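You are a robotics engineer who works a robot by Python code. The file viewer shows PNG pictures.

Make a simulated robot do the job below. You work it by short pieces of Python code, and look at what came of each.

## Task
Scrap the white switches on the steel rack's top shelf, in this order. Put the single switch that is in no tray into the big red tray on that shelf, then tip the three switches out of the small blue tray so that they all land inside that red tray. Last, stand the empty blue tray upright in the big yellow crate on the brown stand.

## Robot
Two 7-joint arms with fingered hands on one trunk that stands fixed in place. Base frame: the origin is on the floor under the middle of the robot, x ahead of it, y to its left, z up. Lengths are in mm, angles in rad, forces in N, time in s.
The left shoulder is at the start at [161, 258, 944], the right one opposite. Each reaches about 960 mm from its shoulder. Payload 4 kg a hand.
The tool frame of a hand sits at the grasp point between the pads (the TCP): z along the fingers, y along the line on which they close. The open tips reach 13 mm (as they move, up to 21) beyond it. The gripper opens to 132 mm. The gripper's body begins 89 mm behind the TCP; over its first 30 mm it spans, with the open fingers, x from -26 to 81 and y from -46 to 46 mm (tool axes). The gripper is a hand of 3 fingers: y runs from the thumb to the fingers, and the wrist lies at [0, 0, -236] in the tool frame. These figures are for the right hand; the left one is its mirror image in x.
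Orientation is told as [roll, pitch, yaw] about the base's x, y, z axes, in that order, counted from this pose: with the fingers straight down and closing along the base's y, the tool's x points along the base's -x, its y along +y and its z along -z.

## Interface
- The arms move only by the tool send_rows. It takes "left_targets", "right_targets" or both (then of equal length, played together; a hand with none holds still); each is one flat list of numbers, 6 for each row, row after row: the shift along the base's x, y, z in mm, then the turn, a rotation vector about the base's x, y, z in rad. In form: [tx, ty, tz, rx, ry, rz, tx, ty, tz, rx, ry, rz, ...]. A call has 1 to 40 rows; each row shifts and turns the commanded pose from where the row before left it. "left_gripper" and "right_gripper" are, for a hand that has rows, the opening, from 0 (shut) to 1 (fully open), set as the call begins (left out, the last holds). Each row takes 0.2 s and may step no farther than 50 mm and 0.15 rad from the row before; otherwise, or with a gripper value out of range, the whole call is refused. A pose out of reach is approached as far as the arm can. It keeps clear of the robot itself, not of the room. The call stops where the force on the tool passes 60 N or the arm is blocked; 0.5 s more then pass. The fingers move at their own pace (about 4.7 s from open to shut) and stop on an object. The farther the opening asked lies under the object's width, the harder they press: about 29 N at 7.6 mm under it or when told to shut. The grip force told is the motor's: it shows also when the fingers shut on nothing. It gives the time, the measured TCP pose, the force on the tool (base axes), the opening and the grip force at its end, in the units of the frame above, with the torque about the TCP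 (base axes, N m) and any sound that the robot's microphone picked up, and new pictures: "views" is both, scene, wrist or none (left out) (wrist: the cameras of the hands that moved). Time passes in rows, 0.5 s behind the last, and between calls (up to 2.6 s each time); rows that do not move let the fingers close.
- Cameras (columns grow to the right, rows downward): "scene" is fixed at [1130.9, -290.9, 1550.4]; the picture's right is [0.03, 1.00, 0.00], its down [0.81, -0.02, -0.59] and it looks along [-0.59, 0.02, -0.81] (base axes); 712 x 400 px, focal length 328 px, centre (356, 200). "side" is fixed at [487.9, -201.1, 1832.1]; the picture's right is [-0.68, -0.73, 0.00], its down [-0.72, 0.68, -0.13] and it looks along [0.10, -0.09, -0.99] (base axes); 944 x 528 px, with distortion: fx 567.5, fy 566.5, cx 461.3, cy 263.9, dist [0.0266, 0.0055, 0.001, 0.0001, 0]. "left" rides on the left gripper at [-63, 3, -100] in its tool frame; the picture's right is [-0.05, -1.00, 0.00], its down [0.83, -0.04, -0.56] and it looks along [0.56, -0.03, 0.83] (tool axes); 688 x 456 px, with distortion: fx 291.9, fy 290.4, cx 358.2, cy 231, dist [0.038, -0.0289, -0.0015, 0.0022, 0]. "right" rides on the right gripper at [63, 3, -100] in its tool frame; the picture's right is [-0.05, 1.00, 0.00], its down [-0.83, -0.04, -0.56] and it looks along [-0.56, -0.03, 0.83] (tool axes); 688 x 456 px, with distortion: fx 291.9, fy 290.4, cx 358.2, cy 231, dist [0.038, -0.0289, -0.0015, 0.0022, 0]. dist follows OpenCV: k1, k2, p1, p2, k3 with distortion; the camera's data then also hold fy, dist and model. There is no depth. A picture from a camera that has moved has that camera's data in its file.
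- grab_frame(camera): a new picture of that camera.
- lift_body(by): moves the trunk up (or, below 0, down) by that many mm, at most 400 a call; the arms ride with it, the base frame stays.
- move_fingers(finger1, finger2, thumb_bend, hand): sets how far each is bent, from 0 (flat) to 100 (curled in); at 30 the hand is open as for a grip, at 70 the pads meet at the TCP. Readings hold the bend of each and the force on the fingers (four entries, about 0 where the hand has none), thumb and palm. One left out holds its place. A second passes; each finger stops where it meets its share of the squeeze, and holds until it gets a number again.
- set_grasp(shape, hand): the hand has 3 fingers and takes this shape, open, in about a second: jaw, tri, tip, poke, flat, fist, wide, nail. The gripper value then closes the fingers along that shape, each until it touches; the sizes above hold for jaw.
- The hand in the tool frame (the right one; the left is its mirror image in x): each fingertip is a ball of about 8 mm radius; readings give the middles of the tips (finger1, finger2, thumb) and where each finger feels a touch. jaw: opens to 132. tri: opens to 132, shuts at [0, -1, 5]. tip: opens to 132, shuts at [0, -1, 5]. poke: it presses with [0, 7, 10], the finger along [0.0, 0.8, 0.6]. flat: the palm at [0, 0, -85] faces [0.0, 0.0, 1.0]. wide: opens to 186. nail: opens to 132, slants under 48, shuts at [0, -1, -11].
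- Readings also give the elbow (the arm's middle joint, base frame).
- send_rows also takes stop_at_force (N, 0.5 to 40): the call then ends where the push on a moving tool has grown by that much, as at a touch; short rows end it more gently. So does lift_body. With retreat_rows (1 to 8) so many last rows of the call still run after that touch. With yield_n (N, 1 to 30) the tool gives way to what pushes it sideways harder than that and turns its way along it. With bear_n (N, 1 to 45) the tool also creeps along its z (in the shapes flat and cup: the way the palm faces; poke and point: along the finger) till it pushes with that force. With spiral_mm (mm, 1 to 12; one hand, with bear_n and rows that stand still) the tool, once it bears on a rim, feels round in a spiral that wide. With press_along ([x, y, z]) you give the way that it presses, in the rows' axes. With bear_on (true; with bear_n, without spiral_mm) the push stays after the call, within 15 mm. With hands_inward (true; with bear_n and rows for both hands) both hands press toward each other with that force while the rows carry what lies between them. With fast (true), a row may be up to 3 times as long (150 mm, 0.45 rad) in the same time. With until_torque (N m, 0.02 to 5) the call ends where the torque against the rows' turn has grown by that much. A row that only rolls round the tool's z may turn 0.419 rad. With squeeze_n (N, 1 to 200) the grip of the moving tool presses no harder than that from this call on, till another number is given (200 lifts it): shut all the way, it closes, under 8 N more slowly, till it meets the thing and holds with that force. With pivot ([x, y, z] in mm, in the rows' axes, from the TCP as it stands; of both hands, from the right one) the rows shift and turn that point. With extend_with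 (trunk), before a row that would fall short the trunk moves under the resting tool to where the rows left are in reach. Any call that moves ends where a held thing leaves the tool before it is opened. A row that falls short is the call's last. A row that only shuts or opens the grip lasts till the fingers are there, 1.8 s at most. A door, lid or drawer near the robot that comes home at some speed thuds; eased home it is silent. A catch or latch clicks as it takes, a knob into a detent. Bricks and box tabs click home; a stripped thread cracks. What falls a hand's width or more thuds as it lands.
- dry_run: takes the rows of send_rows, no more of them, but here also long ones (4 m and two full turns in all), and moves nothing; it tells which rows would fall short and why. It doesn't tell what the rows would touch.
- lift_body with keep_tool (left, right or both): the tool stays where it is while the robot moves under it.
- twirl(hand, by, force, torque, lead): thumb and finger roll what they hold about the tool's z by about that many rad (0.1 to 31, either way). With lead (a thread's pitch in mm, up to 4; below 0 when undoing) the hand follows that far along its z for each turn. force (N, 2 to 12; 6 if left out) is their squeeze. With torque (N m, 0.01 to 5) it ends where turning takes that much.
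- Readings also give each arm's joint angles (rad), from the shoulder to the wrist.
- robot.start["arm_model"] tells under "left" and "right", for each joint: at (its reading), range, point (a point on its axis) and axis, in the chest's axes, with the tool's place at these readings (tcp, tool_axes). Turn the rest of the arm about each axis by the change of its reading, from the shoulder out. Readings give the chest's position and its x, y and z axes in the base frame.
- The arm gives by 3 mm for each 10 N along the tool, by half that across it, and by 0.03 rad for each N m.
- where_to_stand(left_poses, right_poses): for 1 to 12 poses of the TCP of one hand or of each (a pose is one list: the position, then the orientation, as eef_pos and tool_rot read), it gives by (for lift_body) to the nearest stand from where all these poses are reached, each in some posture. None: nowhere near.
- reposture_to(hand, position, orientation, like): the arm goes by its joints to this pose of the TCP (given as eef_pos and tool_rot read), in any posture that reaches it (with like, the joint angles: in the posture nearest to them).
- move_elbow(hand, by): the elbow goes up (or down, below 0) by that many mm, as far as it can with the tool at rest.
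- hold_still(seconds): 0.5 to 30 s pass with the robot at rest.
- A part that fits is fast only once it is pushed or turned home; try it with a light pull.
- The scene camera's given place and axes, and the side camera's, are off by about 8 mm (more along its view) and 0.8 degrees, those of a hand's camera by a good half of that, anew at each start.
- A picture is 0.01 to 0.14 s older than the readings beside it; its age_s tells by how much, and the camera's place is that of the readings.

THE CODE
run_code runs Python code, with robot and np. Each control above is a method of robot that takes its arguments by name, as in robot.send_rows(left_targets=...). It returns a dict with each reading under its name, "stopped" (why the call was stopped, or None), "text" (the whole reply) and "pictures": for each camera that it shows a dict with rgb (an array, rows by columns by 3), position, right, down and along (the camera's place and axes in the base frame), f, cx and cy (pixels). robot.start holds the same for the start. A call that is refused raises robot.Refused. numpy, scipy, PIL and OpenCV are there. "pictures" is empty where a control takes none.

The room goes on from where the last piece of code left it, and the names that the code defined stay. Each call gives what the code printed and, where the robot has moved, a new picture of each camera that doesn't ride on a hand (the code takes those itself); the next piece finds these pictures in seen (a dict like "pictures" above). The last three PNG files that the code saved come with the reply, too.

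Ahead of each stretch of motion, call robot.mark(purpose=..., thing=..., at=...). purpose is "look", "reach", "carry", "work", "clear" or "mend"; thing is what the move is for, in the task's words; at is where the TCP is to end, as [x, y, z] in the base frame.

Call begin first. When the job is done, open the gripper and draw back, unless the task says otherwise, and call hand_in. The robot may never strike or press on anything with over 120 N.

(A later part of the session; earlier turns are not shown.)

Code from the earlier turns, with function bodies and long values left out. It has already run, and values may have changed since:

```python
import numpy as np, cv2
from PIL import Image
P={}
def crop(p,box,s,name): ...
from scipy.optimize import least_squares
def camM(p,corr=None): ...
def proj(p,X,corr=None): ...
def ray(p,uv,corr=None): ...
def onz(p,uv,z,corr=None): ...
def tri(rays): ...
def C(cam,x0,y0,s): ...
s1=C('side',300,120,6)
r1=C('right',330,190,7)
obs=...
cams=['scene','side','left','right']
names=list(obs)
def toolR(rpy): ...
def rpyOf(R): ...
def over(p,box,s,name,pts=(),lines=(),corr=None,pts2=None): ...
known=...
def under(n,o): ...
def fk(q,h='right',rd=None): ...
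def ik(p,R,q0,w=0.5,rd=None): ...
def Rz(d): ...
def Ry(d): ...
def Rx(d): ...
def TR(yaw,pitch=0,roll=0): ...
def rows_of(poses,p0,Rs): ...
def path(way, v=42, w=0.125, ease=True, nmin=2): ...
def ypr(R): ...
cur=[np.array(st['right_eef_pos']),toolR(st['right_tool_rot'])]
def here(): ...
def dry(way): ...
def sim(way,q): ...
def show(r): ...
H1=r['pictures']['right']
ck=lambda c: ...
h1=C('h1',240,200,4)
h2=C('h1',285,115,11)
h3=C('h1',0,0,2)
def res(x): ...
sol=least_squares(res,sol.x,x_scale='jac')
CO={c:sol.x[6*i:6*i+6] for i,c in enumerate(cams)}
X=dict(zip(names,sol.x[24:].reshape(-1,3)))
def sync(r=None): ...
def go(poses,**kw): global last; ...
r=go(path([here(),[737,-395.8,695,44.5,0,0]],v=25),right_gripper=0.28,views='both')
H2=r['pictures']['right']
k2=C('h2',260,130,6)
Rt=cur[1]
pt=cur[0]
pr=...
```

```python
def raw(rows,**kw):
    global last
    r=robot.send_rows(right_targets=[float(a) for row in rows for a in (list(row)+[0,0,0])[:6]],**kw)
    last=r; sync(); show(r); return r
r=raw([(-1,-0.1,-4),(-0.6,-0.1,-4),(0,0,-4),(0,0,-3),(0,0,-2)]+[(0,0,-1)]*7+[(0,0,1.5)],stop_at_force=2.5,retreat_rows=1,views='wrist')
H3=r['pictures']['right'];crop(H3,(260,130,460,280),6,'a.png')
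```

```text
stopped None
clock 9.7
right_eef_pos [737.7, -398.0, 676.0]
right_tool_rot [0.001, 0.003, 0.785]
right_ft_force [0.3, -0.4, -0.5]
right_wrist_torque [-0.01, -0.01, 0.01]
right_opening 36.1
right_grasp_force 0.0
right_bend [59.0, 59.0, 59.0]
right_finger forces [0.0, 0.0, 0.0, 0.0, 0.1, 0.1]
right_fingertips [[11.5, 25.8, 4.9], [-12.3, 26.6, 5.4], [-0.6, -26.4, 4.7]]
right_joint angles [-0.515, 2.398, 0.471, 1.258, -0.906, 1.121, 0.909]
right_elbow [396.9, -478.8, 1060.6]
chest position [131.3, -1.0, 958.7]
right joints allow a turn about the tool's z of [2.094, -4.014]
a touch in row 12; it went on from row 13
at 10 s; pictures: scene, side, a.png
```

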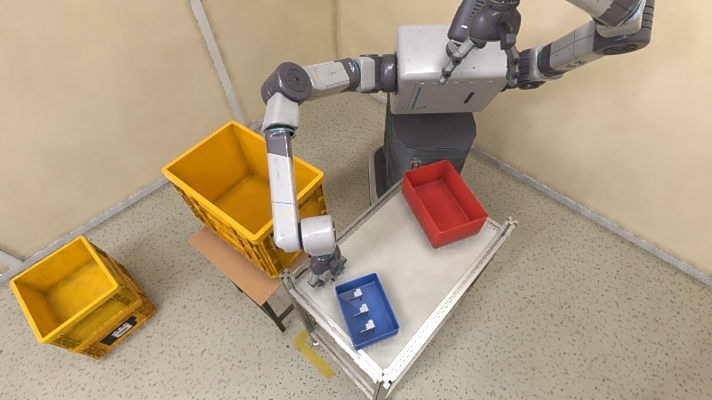

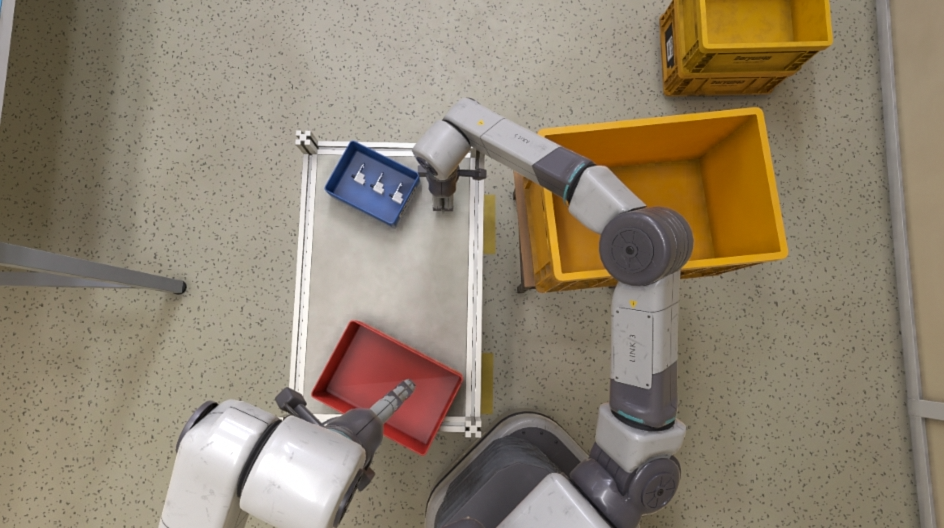

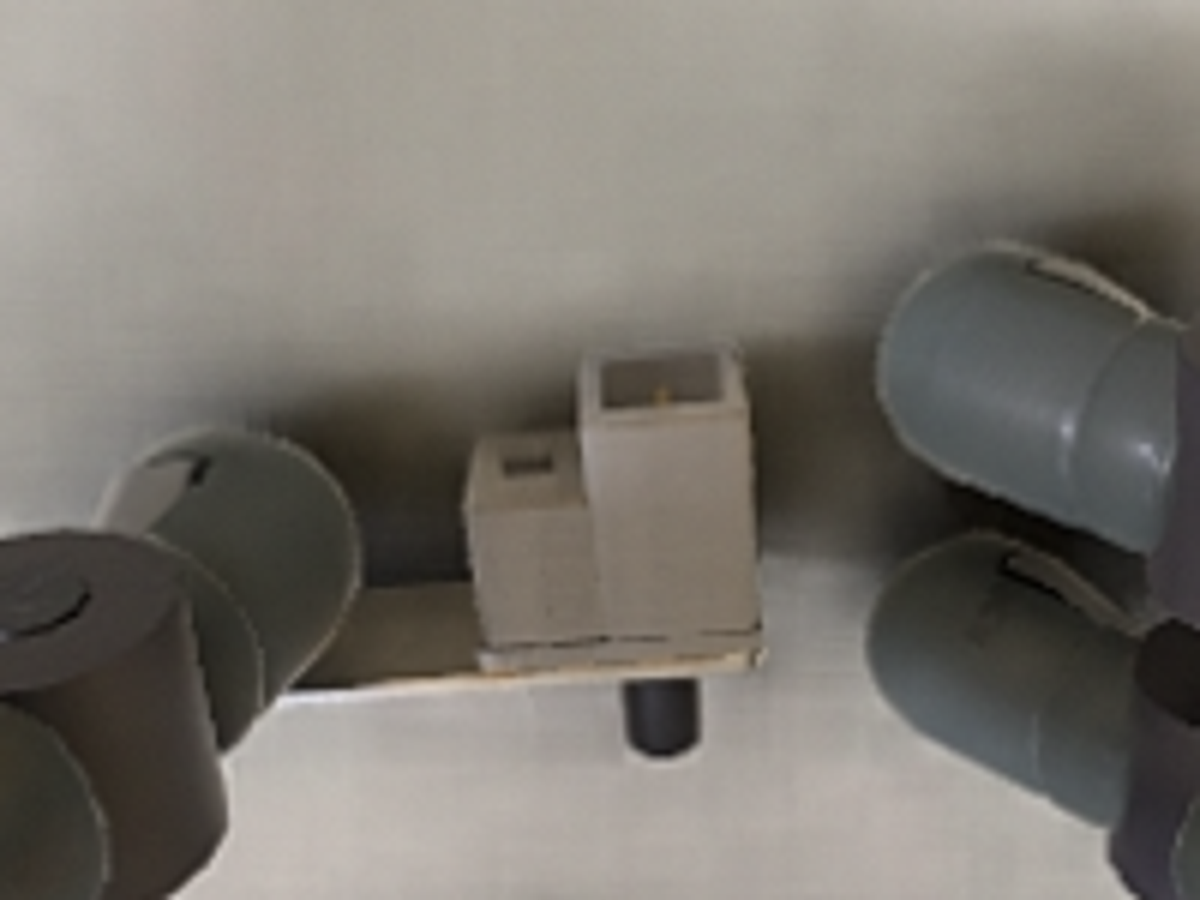

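```python
Rt=cur[1];pt=cur[0]
for n,o in dict(tallR=k2(748,412),shortL=k2(466,515),baseL=k2(480,670),plateR=k2(750,668)).items():
    print(n,(Rt.T@(onz(H3,o[1],672.5,CO['right'])-pt)).round(1))
r=raw([(0,0,0)]*3,right_gripper=0,squeeze_n=10,views='wrist')
print([l for l in r['text'].split('\n') if not l.startswith('left')])
H4=r['pictures']['right'];crop(H4,(260,130,460,280),6,'a.png')
```

```text
tallR [ 8.6 11.3  3.5]
shortL [ 1.5 -8.2  3.5]
baseL [-11.8  -8.4   3.5]
plateR [-12.7  11.5   3.5]
stopped None
clock 11.5
right_eef_pos [737.6, -398.0, 676.1]
right_tool_rot [0.001, 0.003, 0.785]
right_ft_force [1.7, 0.5, 0.6]
right_wrist_torque [0.01, -0.05, 0.01]
right_opening 16.0
right_grasp_force 10.3
right_bend [65.0, 65.0, 65.0]
right_finger forces [4.7, 4.7, 0.0, 0.0, 9.1, 0.1]
right_fingertips [[12.1, 14.9, 4.7], [-11.8, 16.4, 4.9], [-0.2, -16.6, 3.2]]
right_joint angles [-0.515, 2.398, 0.471, 1.258, -0.906, 1.121, 0.909]
right_elbow [394.7, -474.4, 1062.7]
chest position [131.2, -1.0, 958.7]
left_mean force [-0.21, 0.06, 0.17]
right_mean force [0.07, -0.18, 0.0]
right_touch [[10.0, 10.0, 5.2], [-10.1, 11.7, 4.8], [0.1, -9.9, 3.9]]
right joints allow a turn about the tool's z of [2.094, -4.014]
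['clock: 11.5', 'right_eef_pos: [737.6, -398.0, 676.1]', 'right_tool_rot: [0.001, 0.003, 0.785]', 'right_ft_force: [1.7, 0.5, 0.6]', 'right_mean force: [0.07, -0.18, 0.0]', 'right_wrist_torque: [0.01, -0.05, 0.01]', 'right_opening: 16.0', 'right_grasp_force: 10.3', 'right_shape: tip', 'right_bend: [65.0, 65.0, 65.0]', 'right_finger forces: [4.7, 4.7, 0.0, 0.0, 9.1, 0.1]', 'right_fingertips: [[12.1, 14.9, 4.7], [-11.8, 16.4, 4.9], [-0.2, -16.6, 3.2]]', 'right_touch: [[10.0, 10.0, 5.2], [-10.1, 11.7, 4.8], [0.1, -9.9, 3.9]]', 'right_joint angles: [-0.515, 2.398, 0.471, 1.258, -0.906, 1.121, 0.909]', 'right_elbow: [394.7, -474.4, 1062.7]', "right joints allow a turn about the tool's z of: [2.094, -4.014]", 'trunk travel left (down, up): [-25.0, 436.0]', 'chest position: [131.2, -1.0, 958.7]', 'chest axes: [[0.8828, 0.0008, -0.4697], [0.0, 1.0, 0.0016], [0.4697, -0.0014, 0.8828]]']
at 12 s; pictures: scene, side, a.png
```

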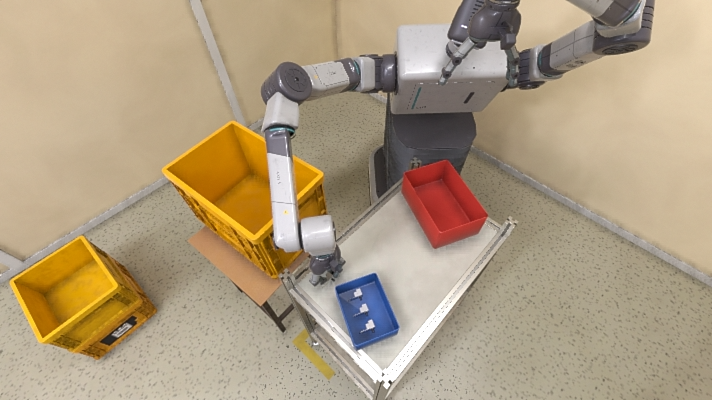

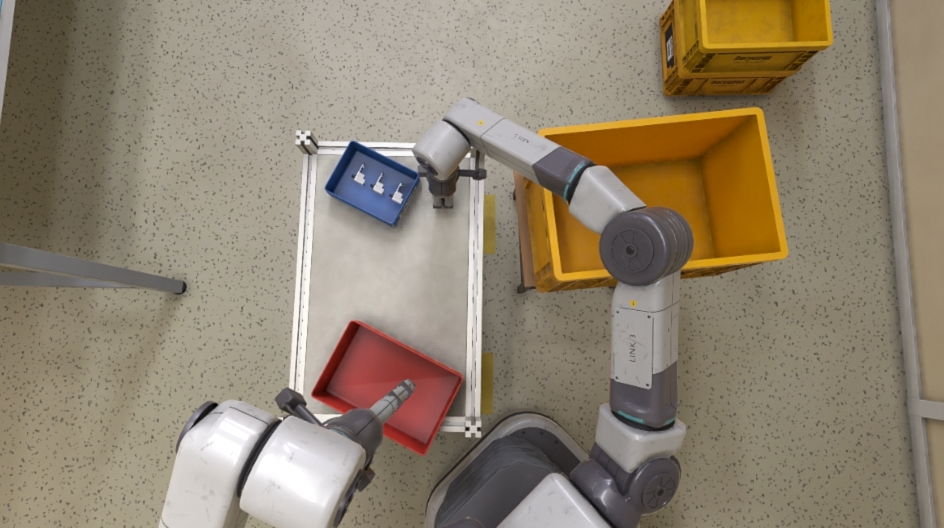

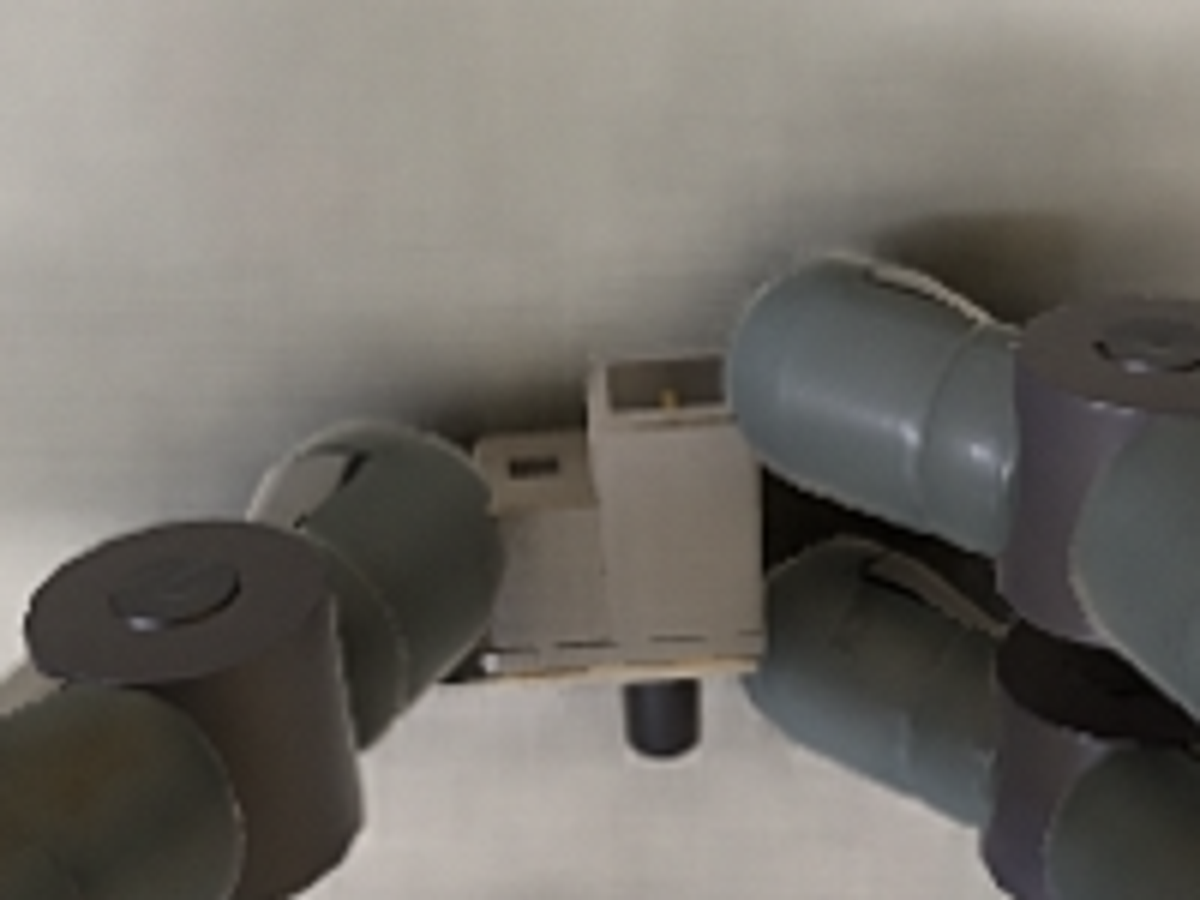

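```python
h=here()
way=[h,[h[0]-1,h[1]+1,715,45,0,0],[690,-310,795,38,0,4],[565,-105,805,21,0,12],[538,-30,765,19,0,13],[537,-28,700,19,0,13]]
ps=path(way,v=38); print(len(ps)); 
d=robot.dry_run(right_targets=rows_of(ps,*cur)); print(d['text'])
if 'every row is in reach' in d['text']:
    robot.mark(purpose='carry',thing='the single white switch, into the big red tray',at=[537,-28,684])
    r=go(ps,views='wrist'); Image.fromarray(r['pictures']['right']['rgb']).resize((1376,912),Image.BICUBIC).save('a.png')
```

```text
18
every row is in reach
right fingertips at the last pose, as now bent (base frame): [[520.0, -15.0, 698.0], [543.0, -8.0, 698.0], [542.0, -41.0, 692.0]]
stopped stopped in row 12 (right hand): the held thing left the tool; the commanded pose is now the measured one
clock 14.2
right_eef_pos [586.8, -146.5, 804.4]
right_tool_rot [0.183, -0.003, 0.401]
right_ft_force [-0.4, -0.4, 0.8]
right_wrist_torque [-0.02, -0.02, -0.02]
right_opening 0.0
right_grasp_force 3.8
right_bend [70.0, 70.0, 70.0]
right_finger forces [0.1, 0.0, 0.0, 0.0, 0.0, 0.1]
right_fingertips [[12.2, 7.7, 4.7], [-11.9, 8.1, 5.3], [0.8, -7.3, 4.5]]
right_joint angles [-0.265, 2.419, 0.759, 1.827, -0.855, 1.204, 1.887]
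right_elbow [361.8, -467.4, 1124.2]
chest position [133.1, -1.2, 959.5]
right joints allow a turn about the tool's z of [1.222, -5.061]
heard thud
stopped in row 12 (right hand) the held thing left the tool; the commanded pose is now the measured one
at 14 s; pictures: scene, side, a.png
```

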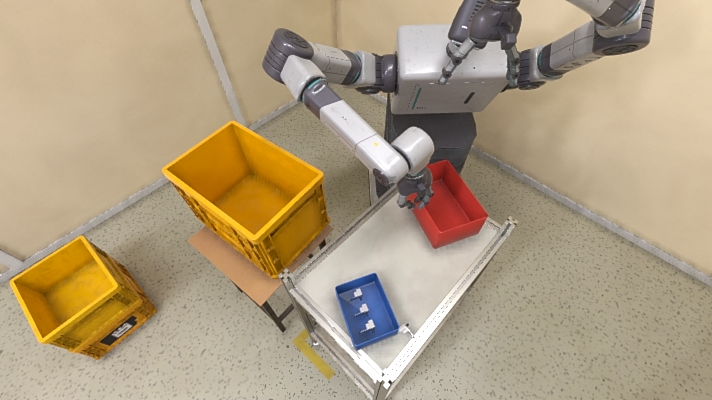

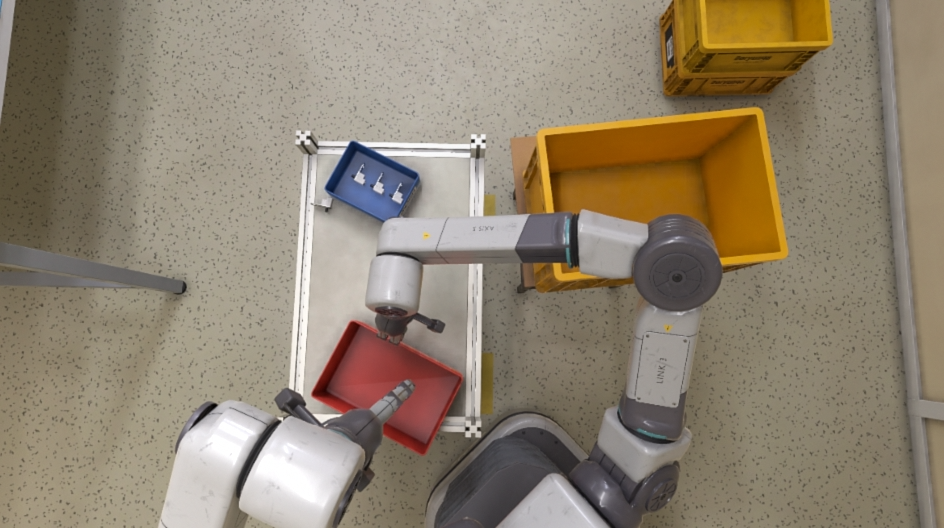

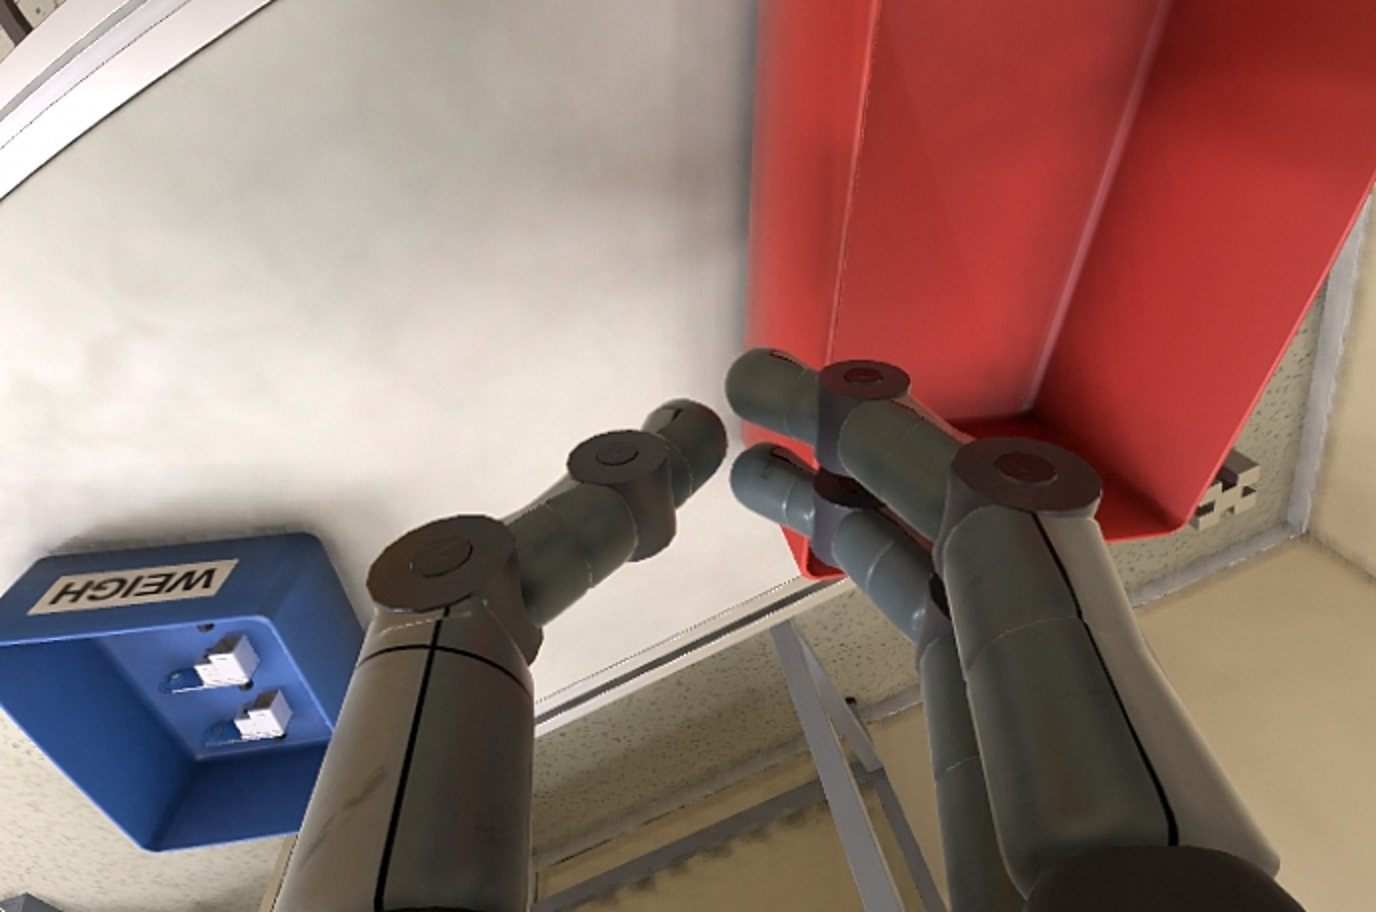

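```python
S=seen
crop(S['side'],(285,160,365,240),12,'a.png')
crop(S['scene'],(375,295,445,365),14,'b.png')
crop(S['side'],(300,120,500,260),6,'c.png')
```

```text
at 14 s; pictures: a.png, b.png, c.png
```

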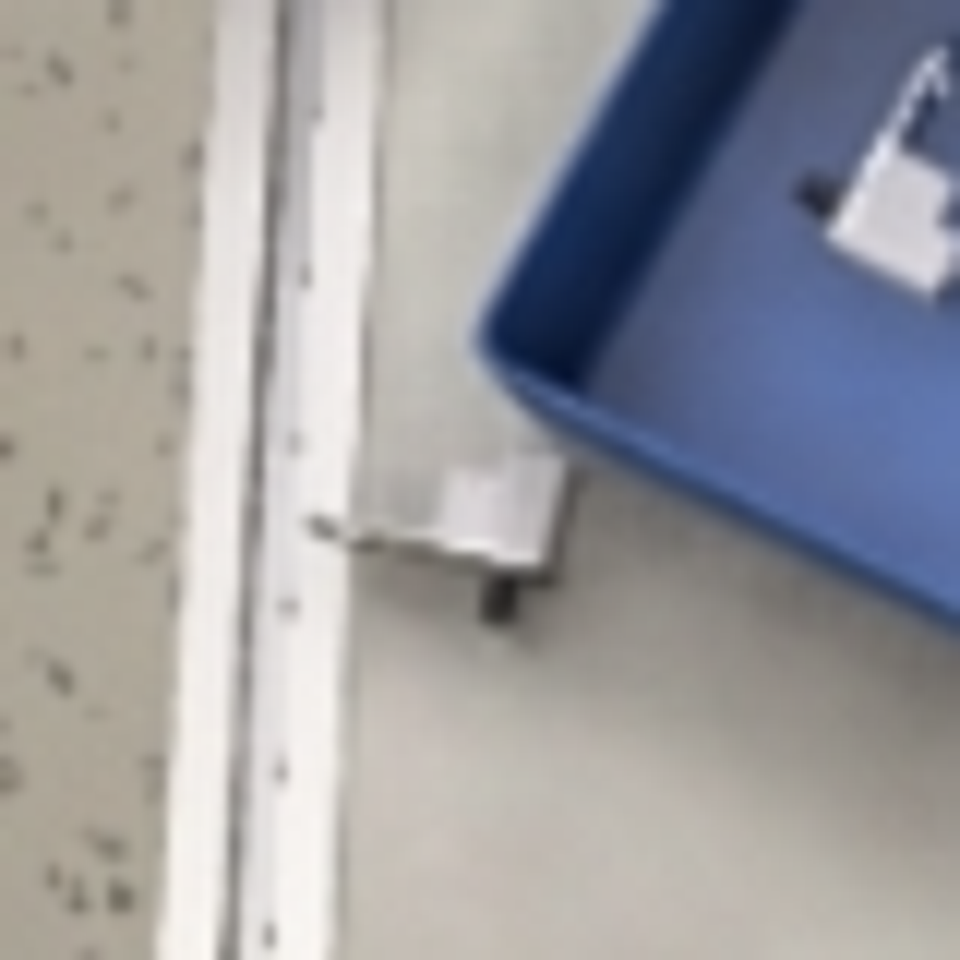

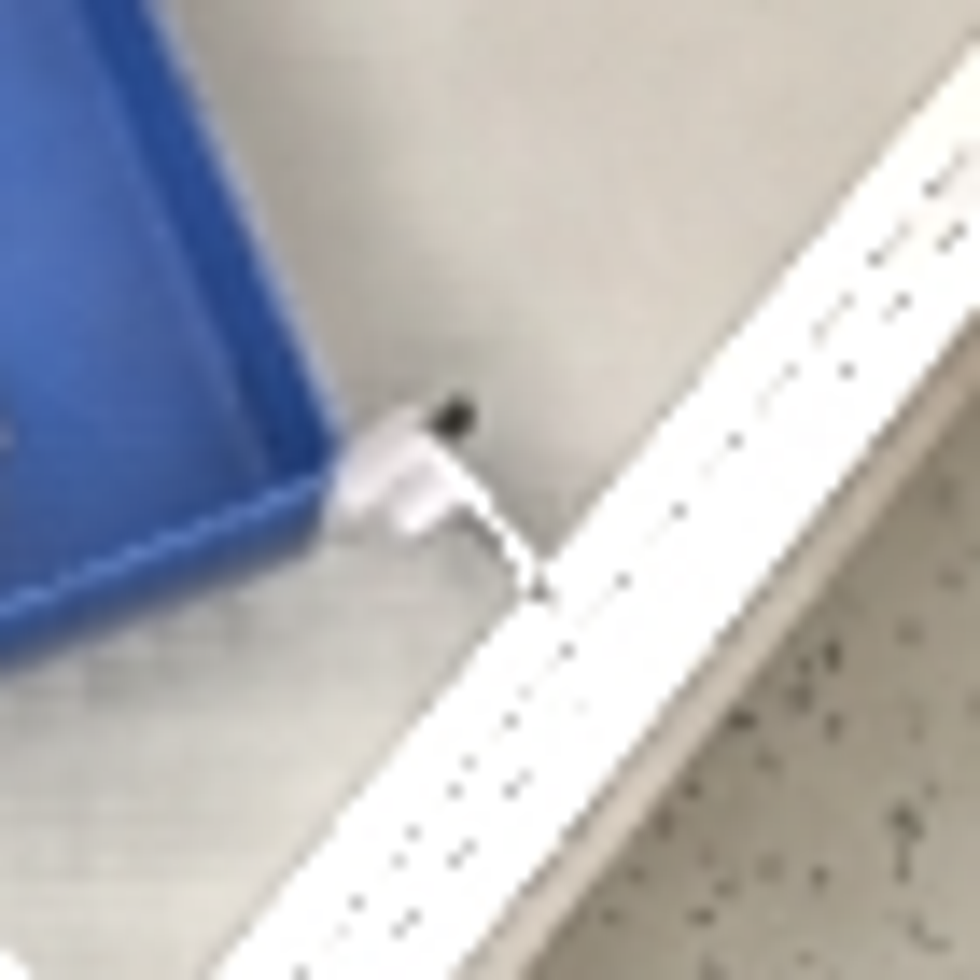

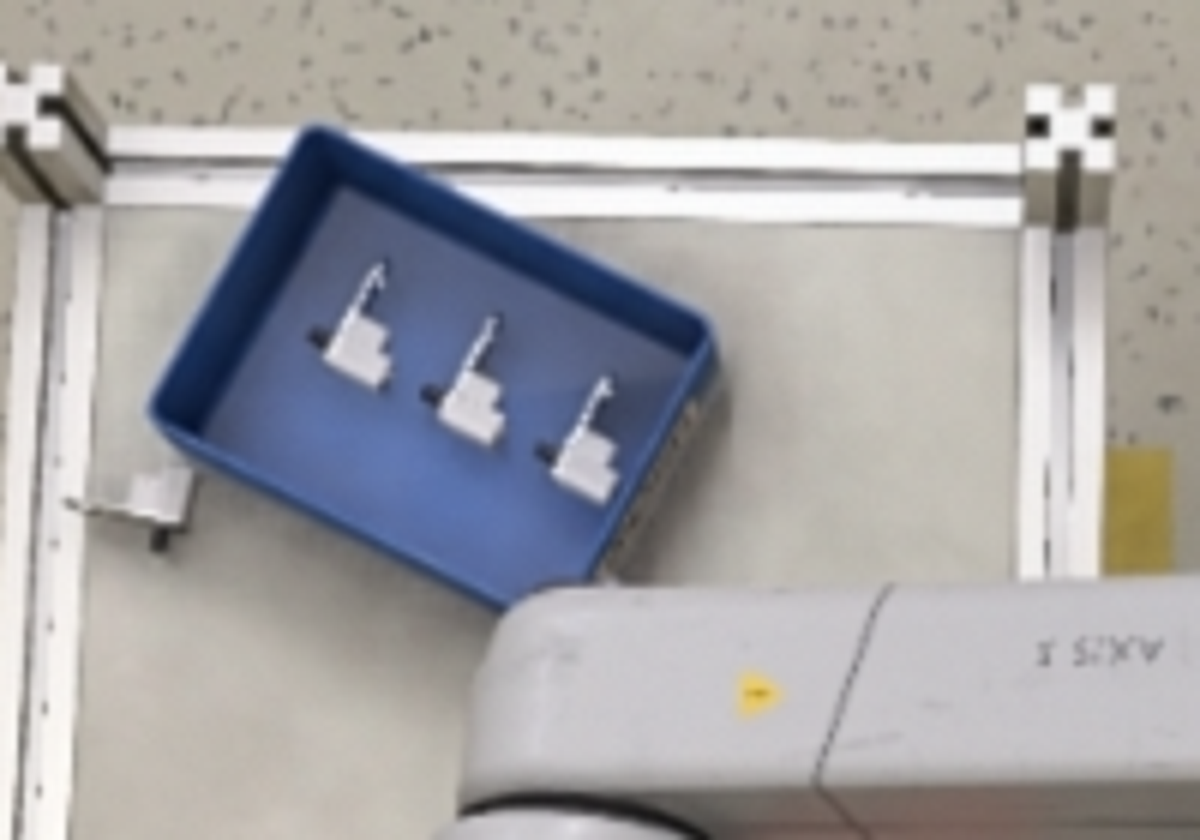

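```python
s5=C('side',285,160,12);c5=C('scene',375,295,14)
def T2(*os): return tri([ray(P[c],uv,CO[c]) for c,uv in os])
for n,(a,b) in dict(plunger=(s5(497,603),c5(455,418)),tip=(s5(312,522),c5(541,595)),plateEnd=(s5(530,562),c5(420,432)),shortC=(s5(450,468),c5(410,535)),tallC=(s5(510,448),c5(350,510))).items():
    print(n,T2(a,b).round(1),onz(P['side'],a[1],674,CO['side']).round(1),onz(P['scene'],b[1],674,CO['scene']).round(1))
print('tall outer',onz(P['side'],s5(563,458)[1],674,CO['side']).round(1))
for o in [s5(352,570),s5(335,900),s5(382,50),s5(182,570)]: print('rail',onz(P['side'],o[1],662,CO['side']).round(1))
for o in [c5(540,560),c5(210,975),c5(975,60)]: print('rail',onz(P['scene'],o[1],662,CO['scene']).round(1))
print('rail corner at post A',T2(h3(428,112),s1(1022,228),r1(222,342)).round(1))
crop(H1,(130,0,330,130),6,'a.png')
H5=last['pictures']['right']; crop(H5,(250,270,450,400),6,'b.png')
crop(H2,(0,0,688,456),2,'c.png')
```

```text
plunger [ 875.4 -184.2  669.1] [ 873.9 -183.9  674. ] [ 876.7 -185.3  674. ]
tip [ 907.5 -171.3  671.1] [ 906.8 -170.1  674. ] [ 908.  -173.1  674. ]
plateEnd [ 877.4 -192.1  668.5] [ 875.4 -192.9  674. ] [ 879.1 -192.   674. ]
shortC [ 897.4 -194.8  674.1] [ 897.6 -194.   674. ] [ 897.2 -195.7  674. ]
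tallC [ 892.8 -205.1  674.1] [ 893.1 -204.   674. ] [ 892.6 -206.2  674. ]
tall outer [ 885.4 -209.5  674. ]
rail [ 899.8 -169.1  662. ]
rail [ 857.5 -127.7  662. ]
rail [ 967.3 -235.9  662. ]
rail [ 920.3 -147.4  662. ]
rail [ 899.  -170.8  662. ]
rail [ 967.  -236.7  662. ]
rail [807.5 -74.8 662. ]
rail corner at post A [ 752.9 -485.   658.8]
at 14 s; pictures: a.png, b.png, c.png
```

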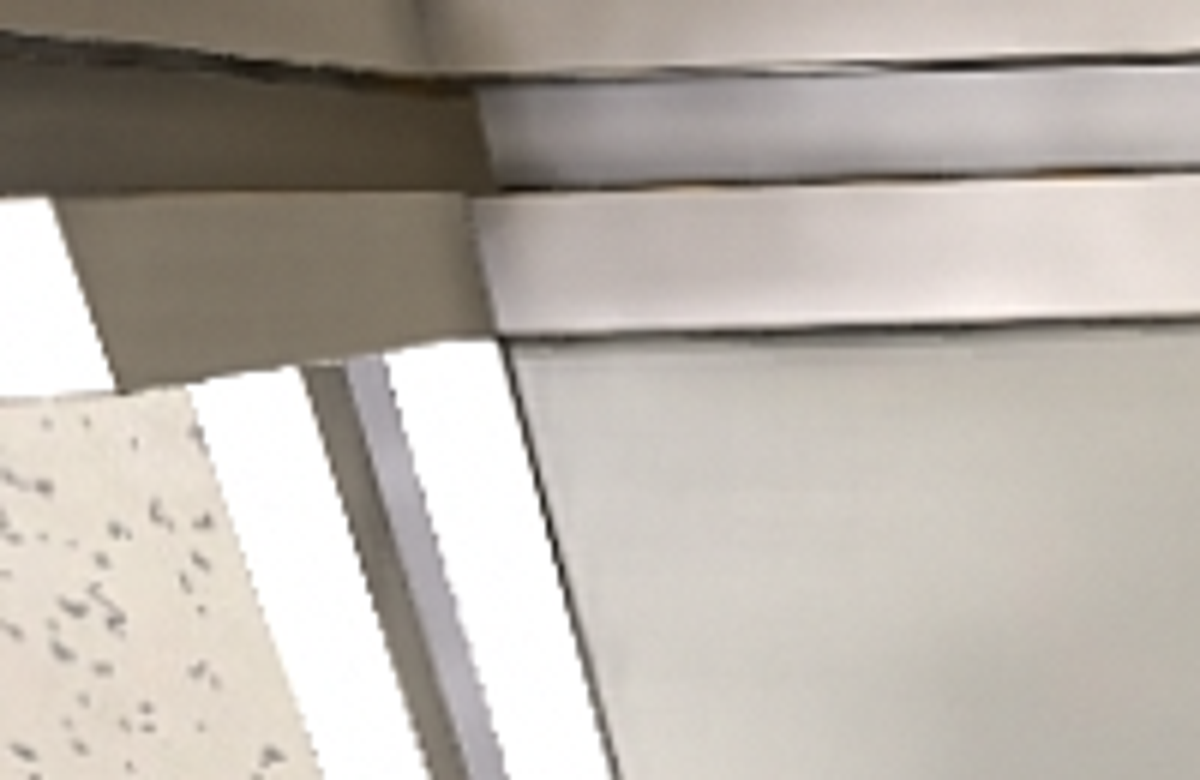

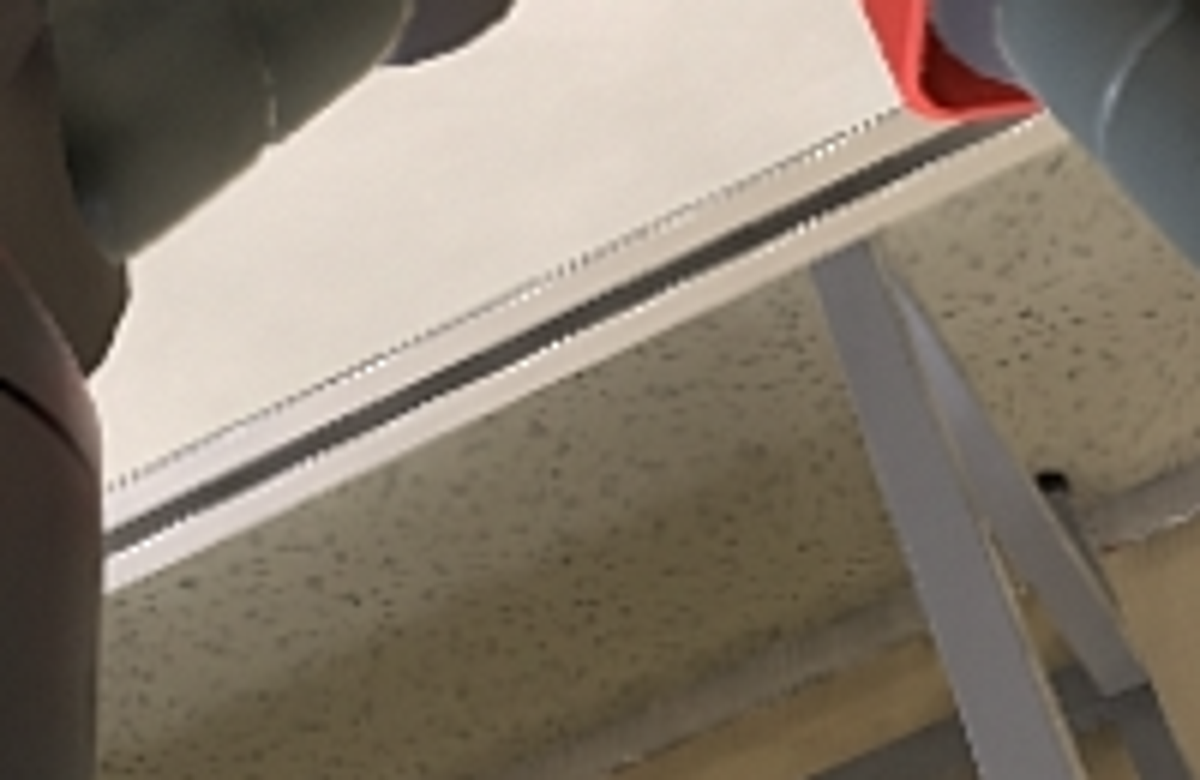

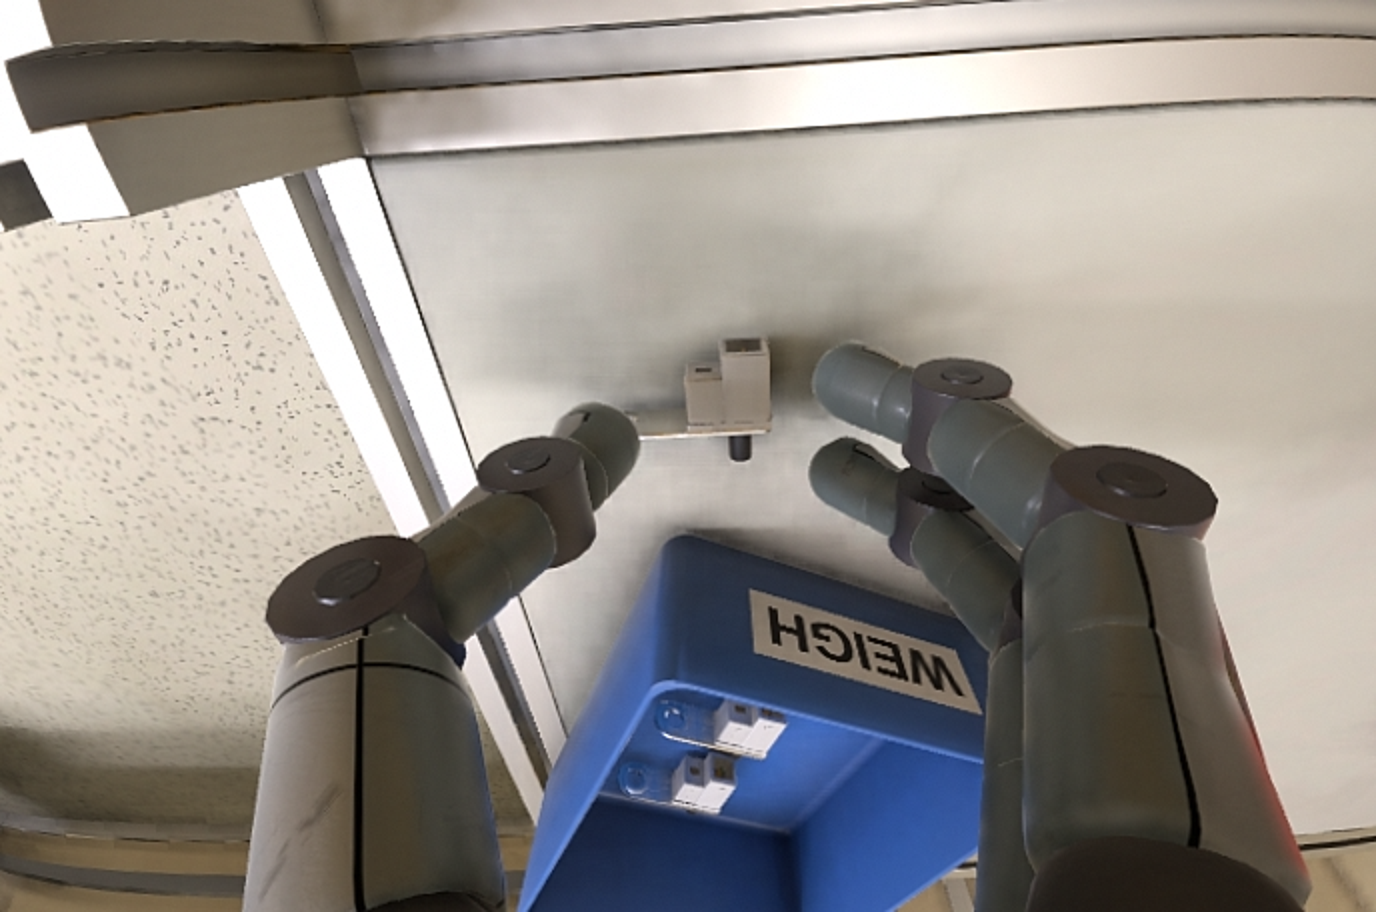

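```python
def hd(d): return np.array([np.cos(np.radians(d)),np.sin(np.radians(d)),0])
def pinch_pose(O,ah,tilt,mode,zc=668.5,bb=9.8):
    a=hd(ah);b=hd(ah-90)
    th=np.array([0,-16.5,3.7]);f1=np.array([12,16.0,5.0])
    e=(f1-th)/np.linalg.norm(f1-th); z=np.array([0,0,1.]);z=z-e*(z@e);z/=np.linalg.norm(z)
    E=a if mode=='thumbnear' else -a
    Z=np.array([0,0,-1.])*np.cos(np.radians(tilt))+b*np.sin(np.radians(tilt))
    R=np.array([E,Z,np.cross(E,Z)]).T@np.array([e,z,np.cross(e,z)])
    mid=np.r_[O[:2],zc]+9.5*a+bb*b
    return mid-R@(th+f1)/2,R
O=np.array([875.4,-192.9,0])
rng=np.random.default_rng(0)
for mode in ['thumbnear','fingernear']:
    for tilt in [0,12,20,30]:
        p,R=pinch_pose(O,34.5,tilt,mode)
        w=p-236*R[:,2]
        ws=robot.where_to_stand(right_poses=[[float(v) for v in np.r_[p,rpyOf(R)]]])
        print(mode,tilt,p.round(1),ypr(R).round(1),'wrist',w.round(),np.linalg.norm(w-[161.8,-258.5,943.4]).round(),ws['text'])
        for q0 in ([1.8,0.1,0,0.6,0,1.5,0],[2.0,0.1,-1.5,0.6,-1.5,1.3,2],[2.2,0.1,-2.4,0.6,-0.7,1.3,2],last['right_joint angles']):
            q,e=ik(p,R,np.array(q0,float),rd=last); print('    ',q.round(2),round(e,1),fk(q,rd=last)[2][3].round())
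```

```text
thumbnear 0 [ 890.4 -201.4  672.8] [-75.8   0.7   2. ] wrist [ 883. -206.  909.] 724.0 by: None
     [ 2.   -0.26  1.54  0.54  1.64  1.5   2.62] 0.0 [ 499. -199.  924.]
     [ 2.04  0.04 -2.57  0.08 -0.55  1.45  2.89] 5.4 [ 503. -256.  912.]
     [ 2.04  0.04 -2.57  0.08 -0.55  1.45  2.89] 5.4 [ 503. -256.  912.]
     [-1.09  2.57  1.42  0.84 -1.33  1.27  3.  ] 92.2 [ 465. -417.  936.]
thumbnear 12 [ 889.8 -200.6  673.9] [-76.1 -10.5   6.2] wrist [ 855. -165.  905.] 700.0 by: None
     [ 1.72 -0.4   0.87  0.86  2.08  1.58  2.59] 0.0 [ 474. -147.  857.]
     [ 2.03  0.02 -1.74  0.12 -1.57  1.42  3.  ] 12.0 [ 503. -234.  928.]
     [ 2.03  0.02 -1.78  0.12 -1.53  1.41  3.  ] 12.0 [ 503. -234.  928.]
     [-1.15  2.57  1.6   0.88 -1.63  1.3   3.  ] 106.0 [ 464. -416.  924.]
thumbnear 20 [ 889.3 -200.   674.5] [-76.8 -18.    9.2] wrist [ 836. -138.  896.] 687.0 by: 0.0
     [ 1.59 -0.4   0.6   0.98  2.19  1.58  2.63] 0.0 [ 460. -141.  821.]
     [ 2.   -0.07 -0.65  0.03 -2.78  1.4   3.  ] 24.7 [ 501. -214.  950.]
     [ 2.03 -0.07 -2.57  0.03 -0.86  1.37  3.  ] 24.7 [ 500. -216.  909.]
     [-1.15  2.57  1.63  0.92 -1.76  1.3   3.  ] 118.6 [ 464. -416.  925.]
thumbnear 30 [ 888.7 -199.   675.1] [-78.4 -27.2  13.2] wrist [ 815. -107.  879.] 673.0 by: 0.0
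     [ 1.49 -0.36  0.05  0.77 -0.7  -1.55 -0.08] 0.0 [ 449. -140.  799.]
     [ 2.   -0.11 -0.71  0.03 -2.86  1.36  3.  ] 45.1 [ 499. -201.  949.]
     [ 2.03 -0.11 -2.57  0.03 -1.    1.33  3.  ] 46.2 [ 498. -204.  909.]
     [-1.15  2.57  1.66  0.98 -1.92  1.31  3.  ] 136.8 [ 465. -416.  926.]
fingernear 0 [ 887.2 -189.7  672.8] [104.2   0.7   2. ] wrist [ 894. -185.  909.] 737.0 by: None
     [ 1.95  0.01 -0.3   0.13 -2.86  1.59 -0.22] 15.1 [ 504. -252.  936.]
     [ 1.95  0.01 -0.3   0.13 -2.86  1.59 -0.22] 15.1 [ 504. -252.  936.]
     [ 2.04  0.01 -2.57  0.08 -0.59  1.49 -0.22] 15.8 [ 503. -245.  913.]
     [-1.14  2.57  1.57  0.98 -1.58  1.38  0.15] 90.2 [ 465. -416.  927.]
fingernear 12 [ 886.8 -189.1  671.5] [103.8  12.   -2.2] wrist [ 866. -144.  902.] 715.0 by: None
     [ 1.83 -0.4   1.06  0.71  1.86  1.55 -0.48] 0.0 [ 482. -150.  887.]
     [ 2.02  0.   -1.67  0.14 -1.68  1.47 -0.09] 0.0 [ 503. -227.  929.]
     [ 2.1  -0.01 -2.56  0.2  -0.79  1.39 -0.09] 0.0 [ 503. -236.  933.]
     [-1.15  2.57  1.62  1.09 -1.82  1.39  0.26] 88.1 [ 464. -416.  924.]
fingernear 20 [ 886.6 -188.8  670.6] [103.   19.5  -5.2] wrist [ 848. -117.  892.] 703.0 by: None
     [ 1.66 -0.4   0.65  0.84  2.09  1.59 -0.44] 0.0 [ 468. -143.  842.]
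     [ 2.06  0.09 -1.77  0.4  -1.73  1.43  0.1 ] 0.0 [ 504. -257.  937.]
     [ 2.2   0.01 -2.53  0.43 -0.97  1.29  0.08] 0.0 [ 503. -244.  967.]
     [-1.15  2.57  1.62  1.16 -1.96  1.41  0.34] 89.0 [ 464. -416.  924.]
fingernear 30 [ 886.4 -188.6  669.3] [101.3  28.7  -9.4] wrist [827. -86. 874.] 691.0 by: 0.0
     [ 1.53 -0.4   0.4   0.95  2.14  1.57 -0.38] 0.0 [ 452. -136.  808.]
     [ 2.09  0.1  -1.89  0.55 -1.81  1.41  0.27] 0.0 [ 504. -262.  946.]
     [ 2.25 -0.02 -2.57  0.56 -1.13  1.23  0.25] 0.0 [ 501. -235.  983.]
     [-1.15  2.57  1.6   1.24 -2.12  1.43  0.42] 92.7 [ 464. -416.  924.]
at 14 s; pictures: scene, side
```

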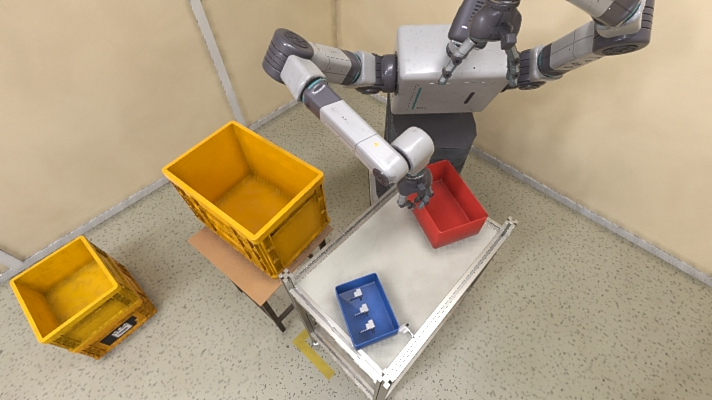

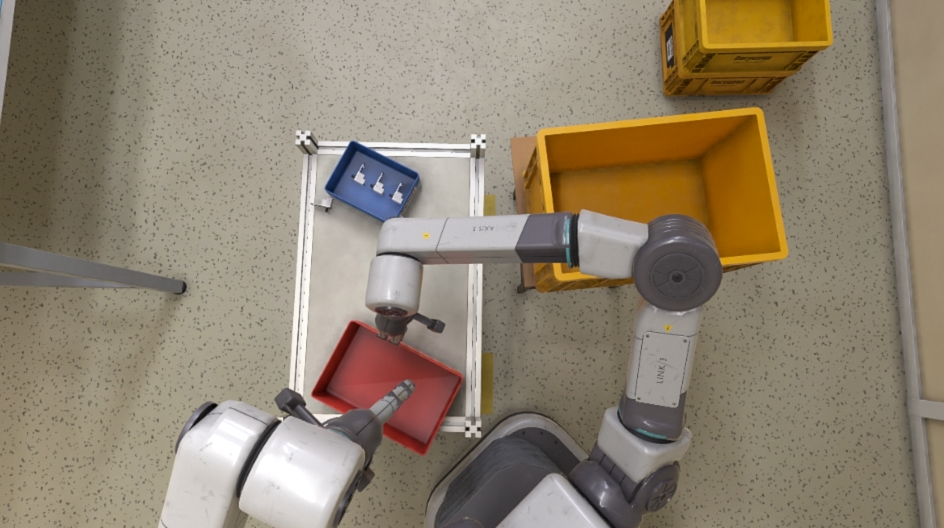

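```python
def hand_pts(yt=74.5):
    # rough spheres (tool frame): x,y,z,r
    f=(74.5-yt)/66.5; j3=72-50*f; j2=59-17*f
    out=[]
    for x,s in ((12,1),(-12,1),(0,-1)):
        K=np.array([[x,s*yt,5,8],[x,s*j3,-14+5*f,10],[x,s*j2,-42+7*f,11],[x,s*33,-85,12]])
        for a,b in zip(K[:-1],K[1:]): out+=list(np.linspace(a,b,5))
    for y in (-20,0,20):
        for z in (-108,-125,-140): out.append([0,y,z,28])
    for z in (-160,-180): out.append([0,0,z,42])
    for z in (-215,-236): out.append([0,0,z,58])
    out+=[[68,3,-106,18],[50,0,-125,12]]
    return np.array(out,float)
def wall_d(Q,corners,ztop):
    d=np.full(len(Q),1e9)
    for a,b in zip(corners,np.roll(corners,-1,0)):
        t=np.clip((Q[:,:2]-a)@(b-a)/((b-a)@(b-a)),0,1)
        h=np.linalg.norm(Q[:,:2]-(a+t[:,None]*(b-a)),axis=1)
        d=np.minimum(d,np.hypot(h,np.maximum(0,Q[:,2]-ztop)))
    return d
BL=np.array([X[n][:2] for n in['b--','b-+','b++','b+-']]);RD=np.array([X[n][:2] for n in['r--','r-+','r++','r+-']]);YL=np.array([X[n][:2] for n in['y1','y2','y3','y4']])
def clear(p,R,yt=74.5):
    Hh=hand_pts(yt);Q=Hh[:,:3]@R.T+p
    return dict(blue=(wall_d(Q,BL,713)-Hh[:,3]).min().round(),red=(wall_d(Q,RD,759)-Hh[:,3]).min().round(),crate=(wall_d(Q,YL,777)-Hh[:,3]).min().round(),shelf=(Q[:,2]-Hh[:,3]-660.5).min().round())
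TH=np.array([0.3,-74.7,3.8])
def thumb_at(B,y,p,r): 
    R=TR(y,p,r); return list(np.array(B)-R@TH)+[y,p,r]
ori=(15,-36,15)
w1=thumb_at([888.2,-193.8,702],*ori);w2=thumb_at([888.2,-193.8,680],*ori);w3=thumb_at([732,-210,680],*ori)
way=[here(),[740,-135,800,18,-20,13],w1]
ps=path(way,v=20)
for p,R in ps[::2]+[ps[-1]]+[(np.array(w[:3]),TR(*w[3:])) for w in (w2,w3)]: print(p.round(),{k:float(v) for k,v in clear(p,R).items()})
sim([way[1],w1,w2,w3],last['right_joint angles']);dry([way[1],w1,w2,w3]);print(len(ps))
```

```text
[ 593. -146.  804.] {'blue': 146.0, 'red': 54.0, 'crate': 269.0, 'shelf': 117.0}
[ 626. -143.  804.] {'blue': 121.0, 'red': 50.0, 'crate': 276.0, 'shelf': 116.0}
[ 666. -140.  803.] {'blue': 97.0, 'red': 46.0, 'crate': 287.0, 'shelf': 115.0}
[ 706. -137.  802.] {'blue': 84.0, 'red': 45.0, 'crate': 301.0, 'shelf': 113.0}
[ 745. -135.  799.] {'blue': 75.0, 'red': 65.0, 'crate': 317.0, 'shelf': 111.0}
[ 783. -132.  786.] {'blue': 58.0, 'red': 89.0, 'crate': 330.0, 'shelf': 97.0}
[ 815. -131.  763.] {'blue': 35.0, 'red': 109.0, 'crate': 323.0, 'shelf': 74.0}
[ 843. -129.  735.] {'blue': 15.0, 'red': 118.0, 'crate': 313.0, 'shelf': 47.0}
[ 857. -128.  721.] {'blue': 8.0, 'red': 123.0, 'crate': 310.0, 'shelf': 33.0}
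[ 857. -128.  721.] {'blue': 8.0, 'red': 123.0, 'crate': 310.0, 'shelf': 33.0}
[ 857. -128.  699.] {'blue': 7.0, 'red': 123.0, 'crate': 303.0, 'shelf': 11.0}
[ 701. -145.  699.] {'blue': 44.0, 'red': -2.0, 'crate': 201.0, 'shelf': 11.0}
[ 740 -135  800   18  -20   13] [-0.45  2.48  0.81  1.53 -0.89  0.9   1.75] 0.0 elb [ 402. -448. 1093.] wr [ 682. -210. 1016.]
[ 857. -128.  721.   15.  -36.   15.] [-0.76  2.56  0.88  1.27 -0.91  0.53  1.58] 0.0 elb [ 449. -426. 1019.] wr [ 743. -222.  905.]
[ 857. -128.  699.   15.  -36.   15.] [-0.8   2.56  0.87  1.26 -0.91  0.5   1.57] 0.0 elb [ 453. -424. 1008.] wr [ 743. -222.  883.]
[ 701. -145.  699.   15.  -36.   15.] [-0.38  2.43  0.5   1.87 -1.24  0.27  2.03] 0.0 elb [ 382. -470. 1095.] wr [ 587. -239.  883.]
every row is in reach
right fingertips at the last pose, as now bent (base frame): [[691.0, -138.0, 688.0], [710.0, -133.0, 702.0], [706.0, -150.0, 693.0]]
17
at 14 s; pictures: scene, side
```

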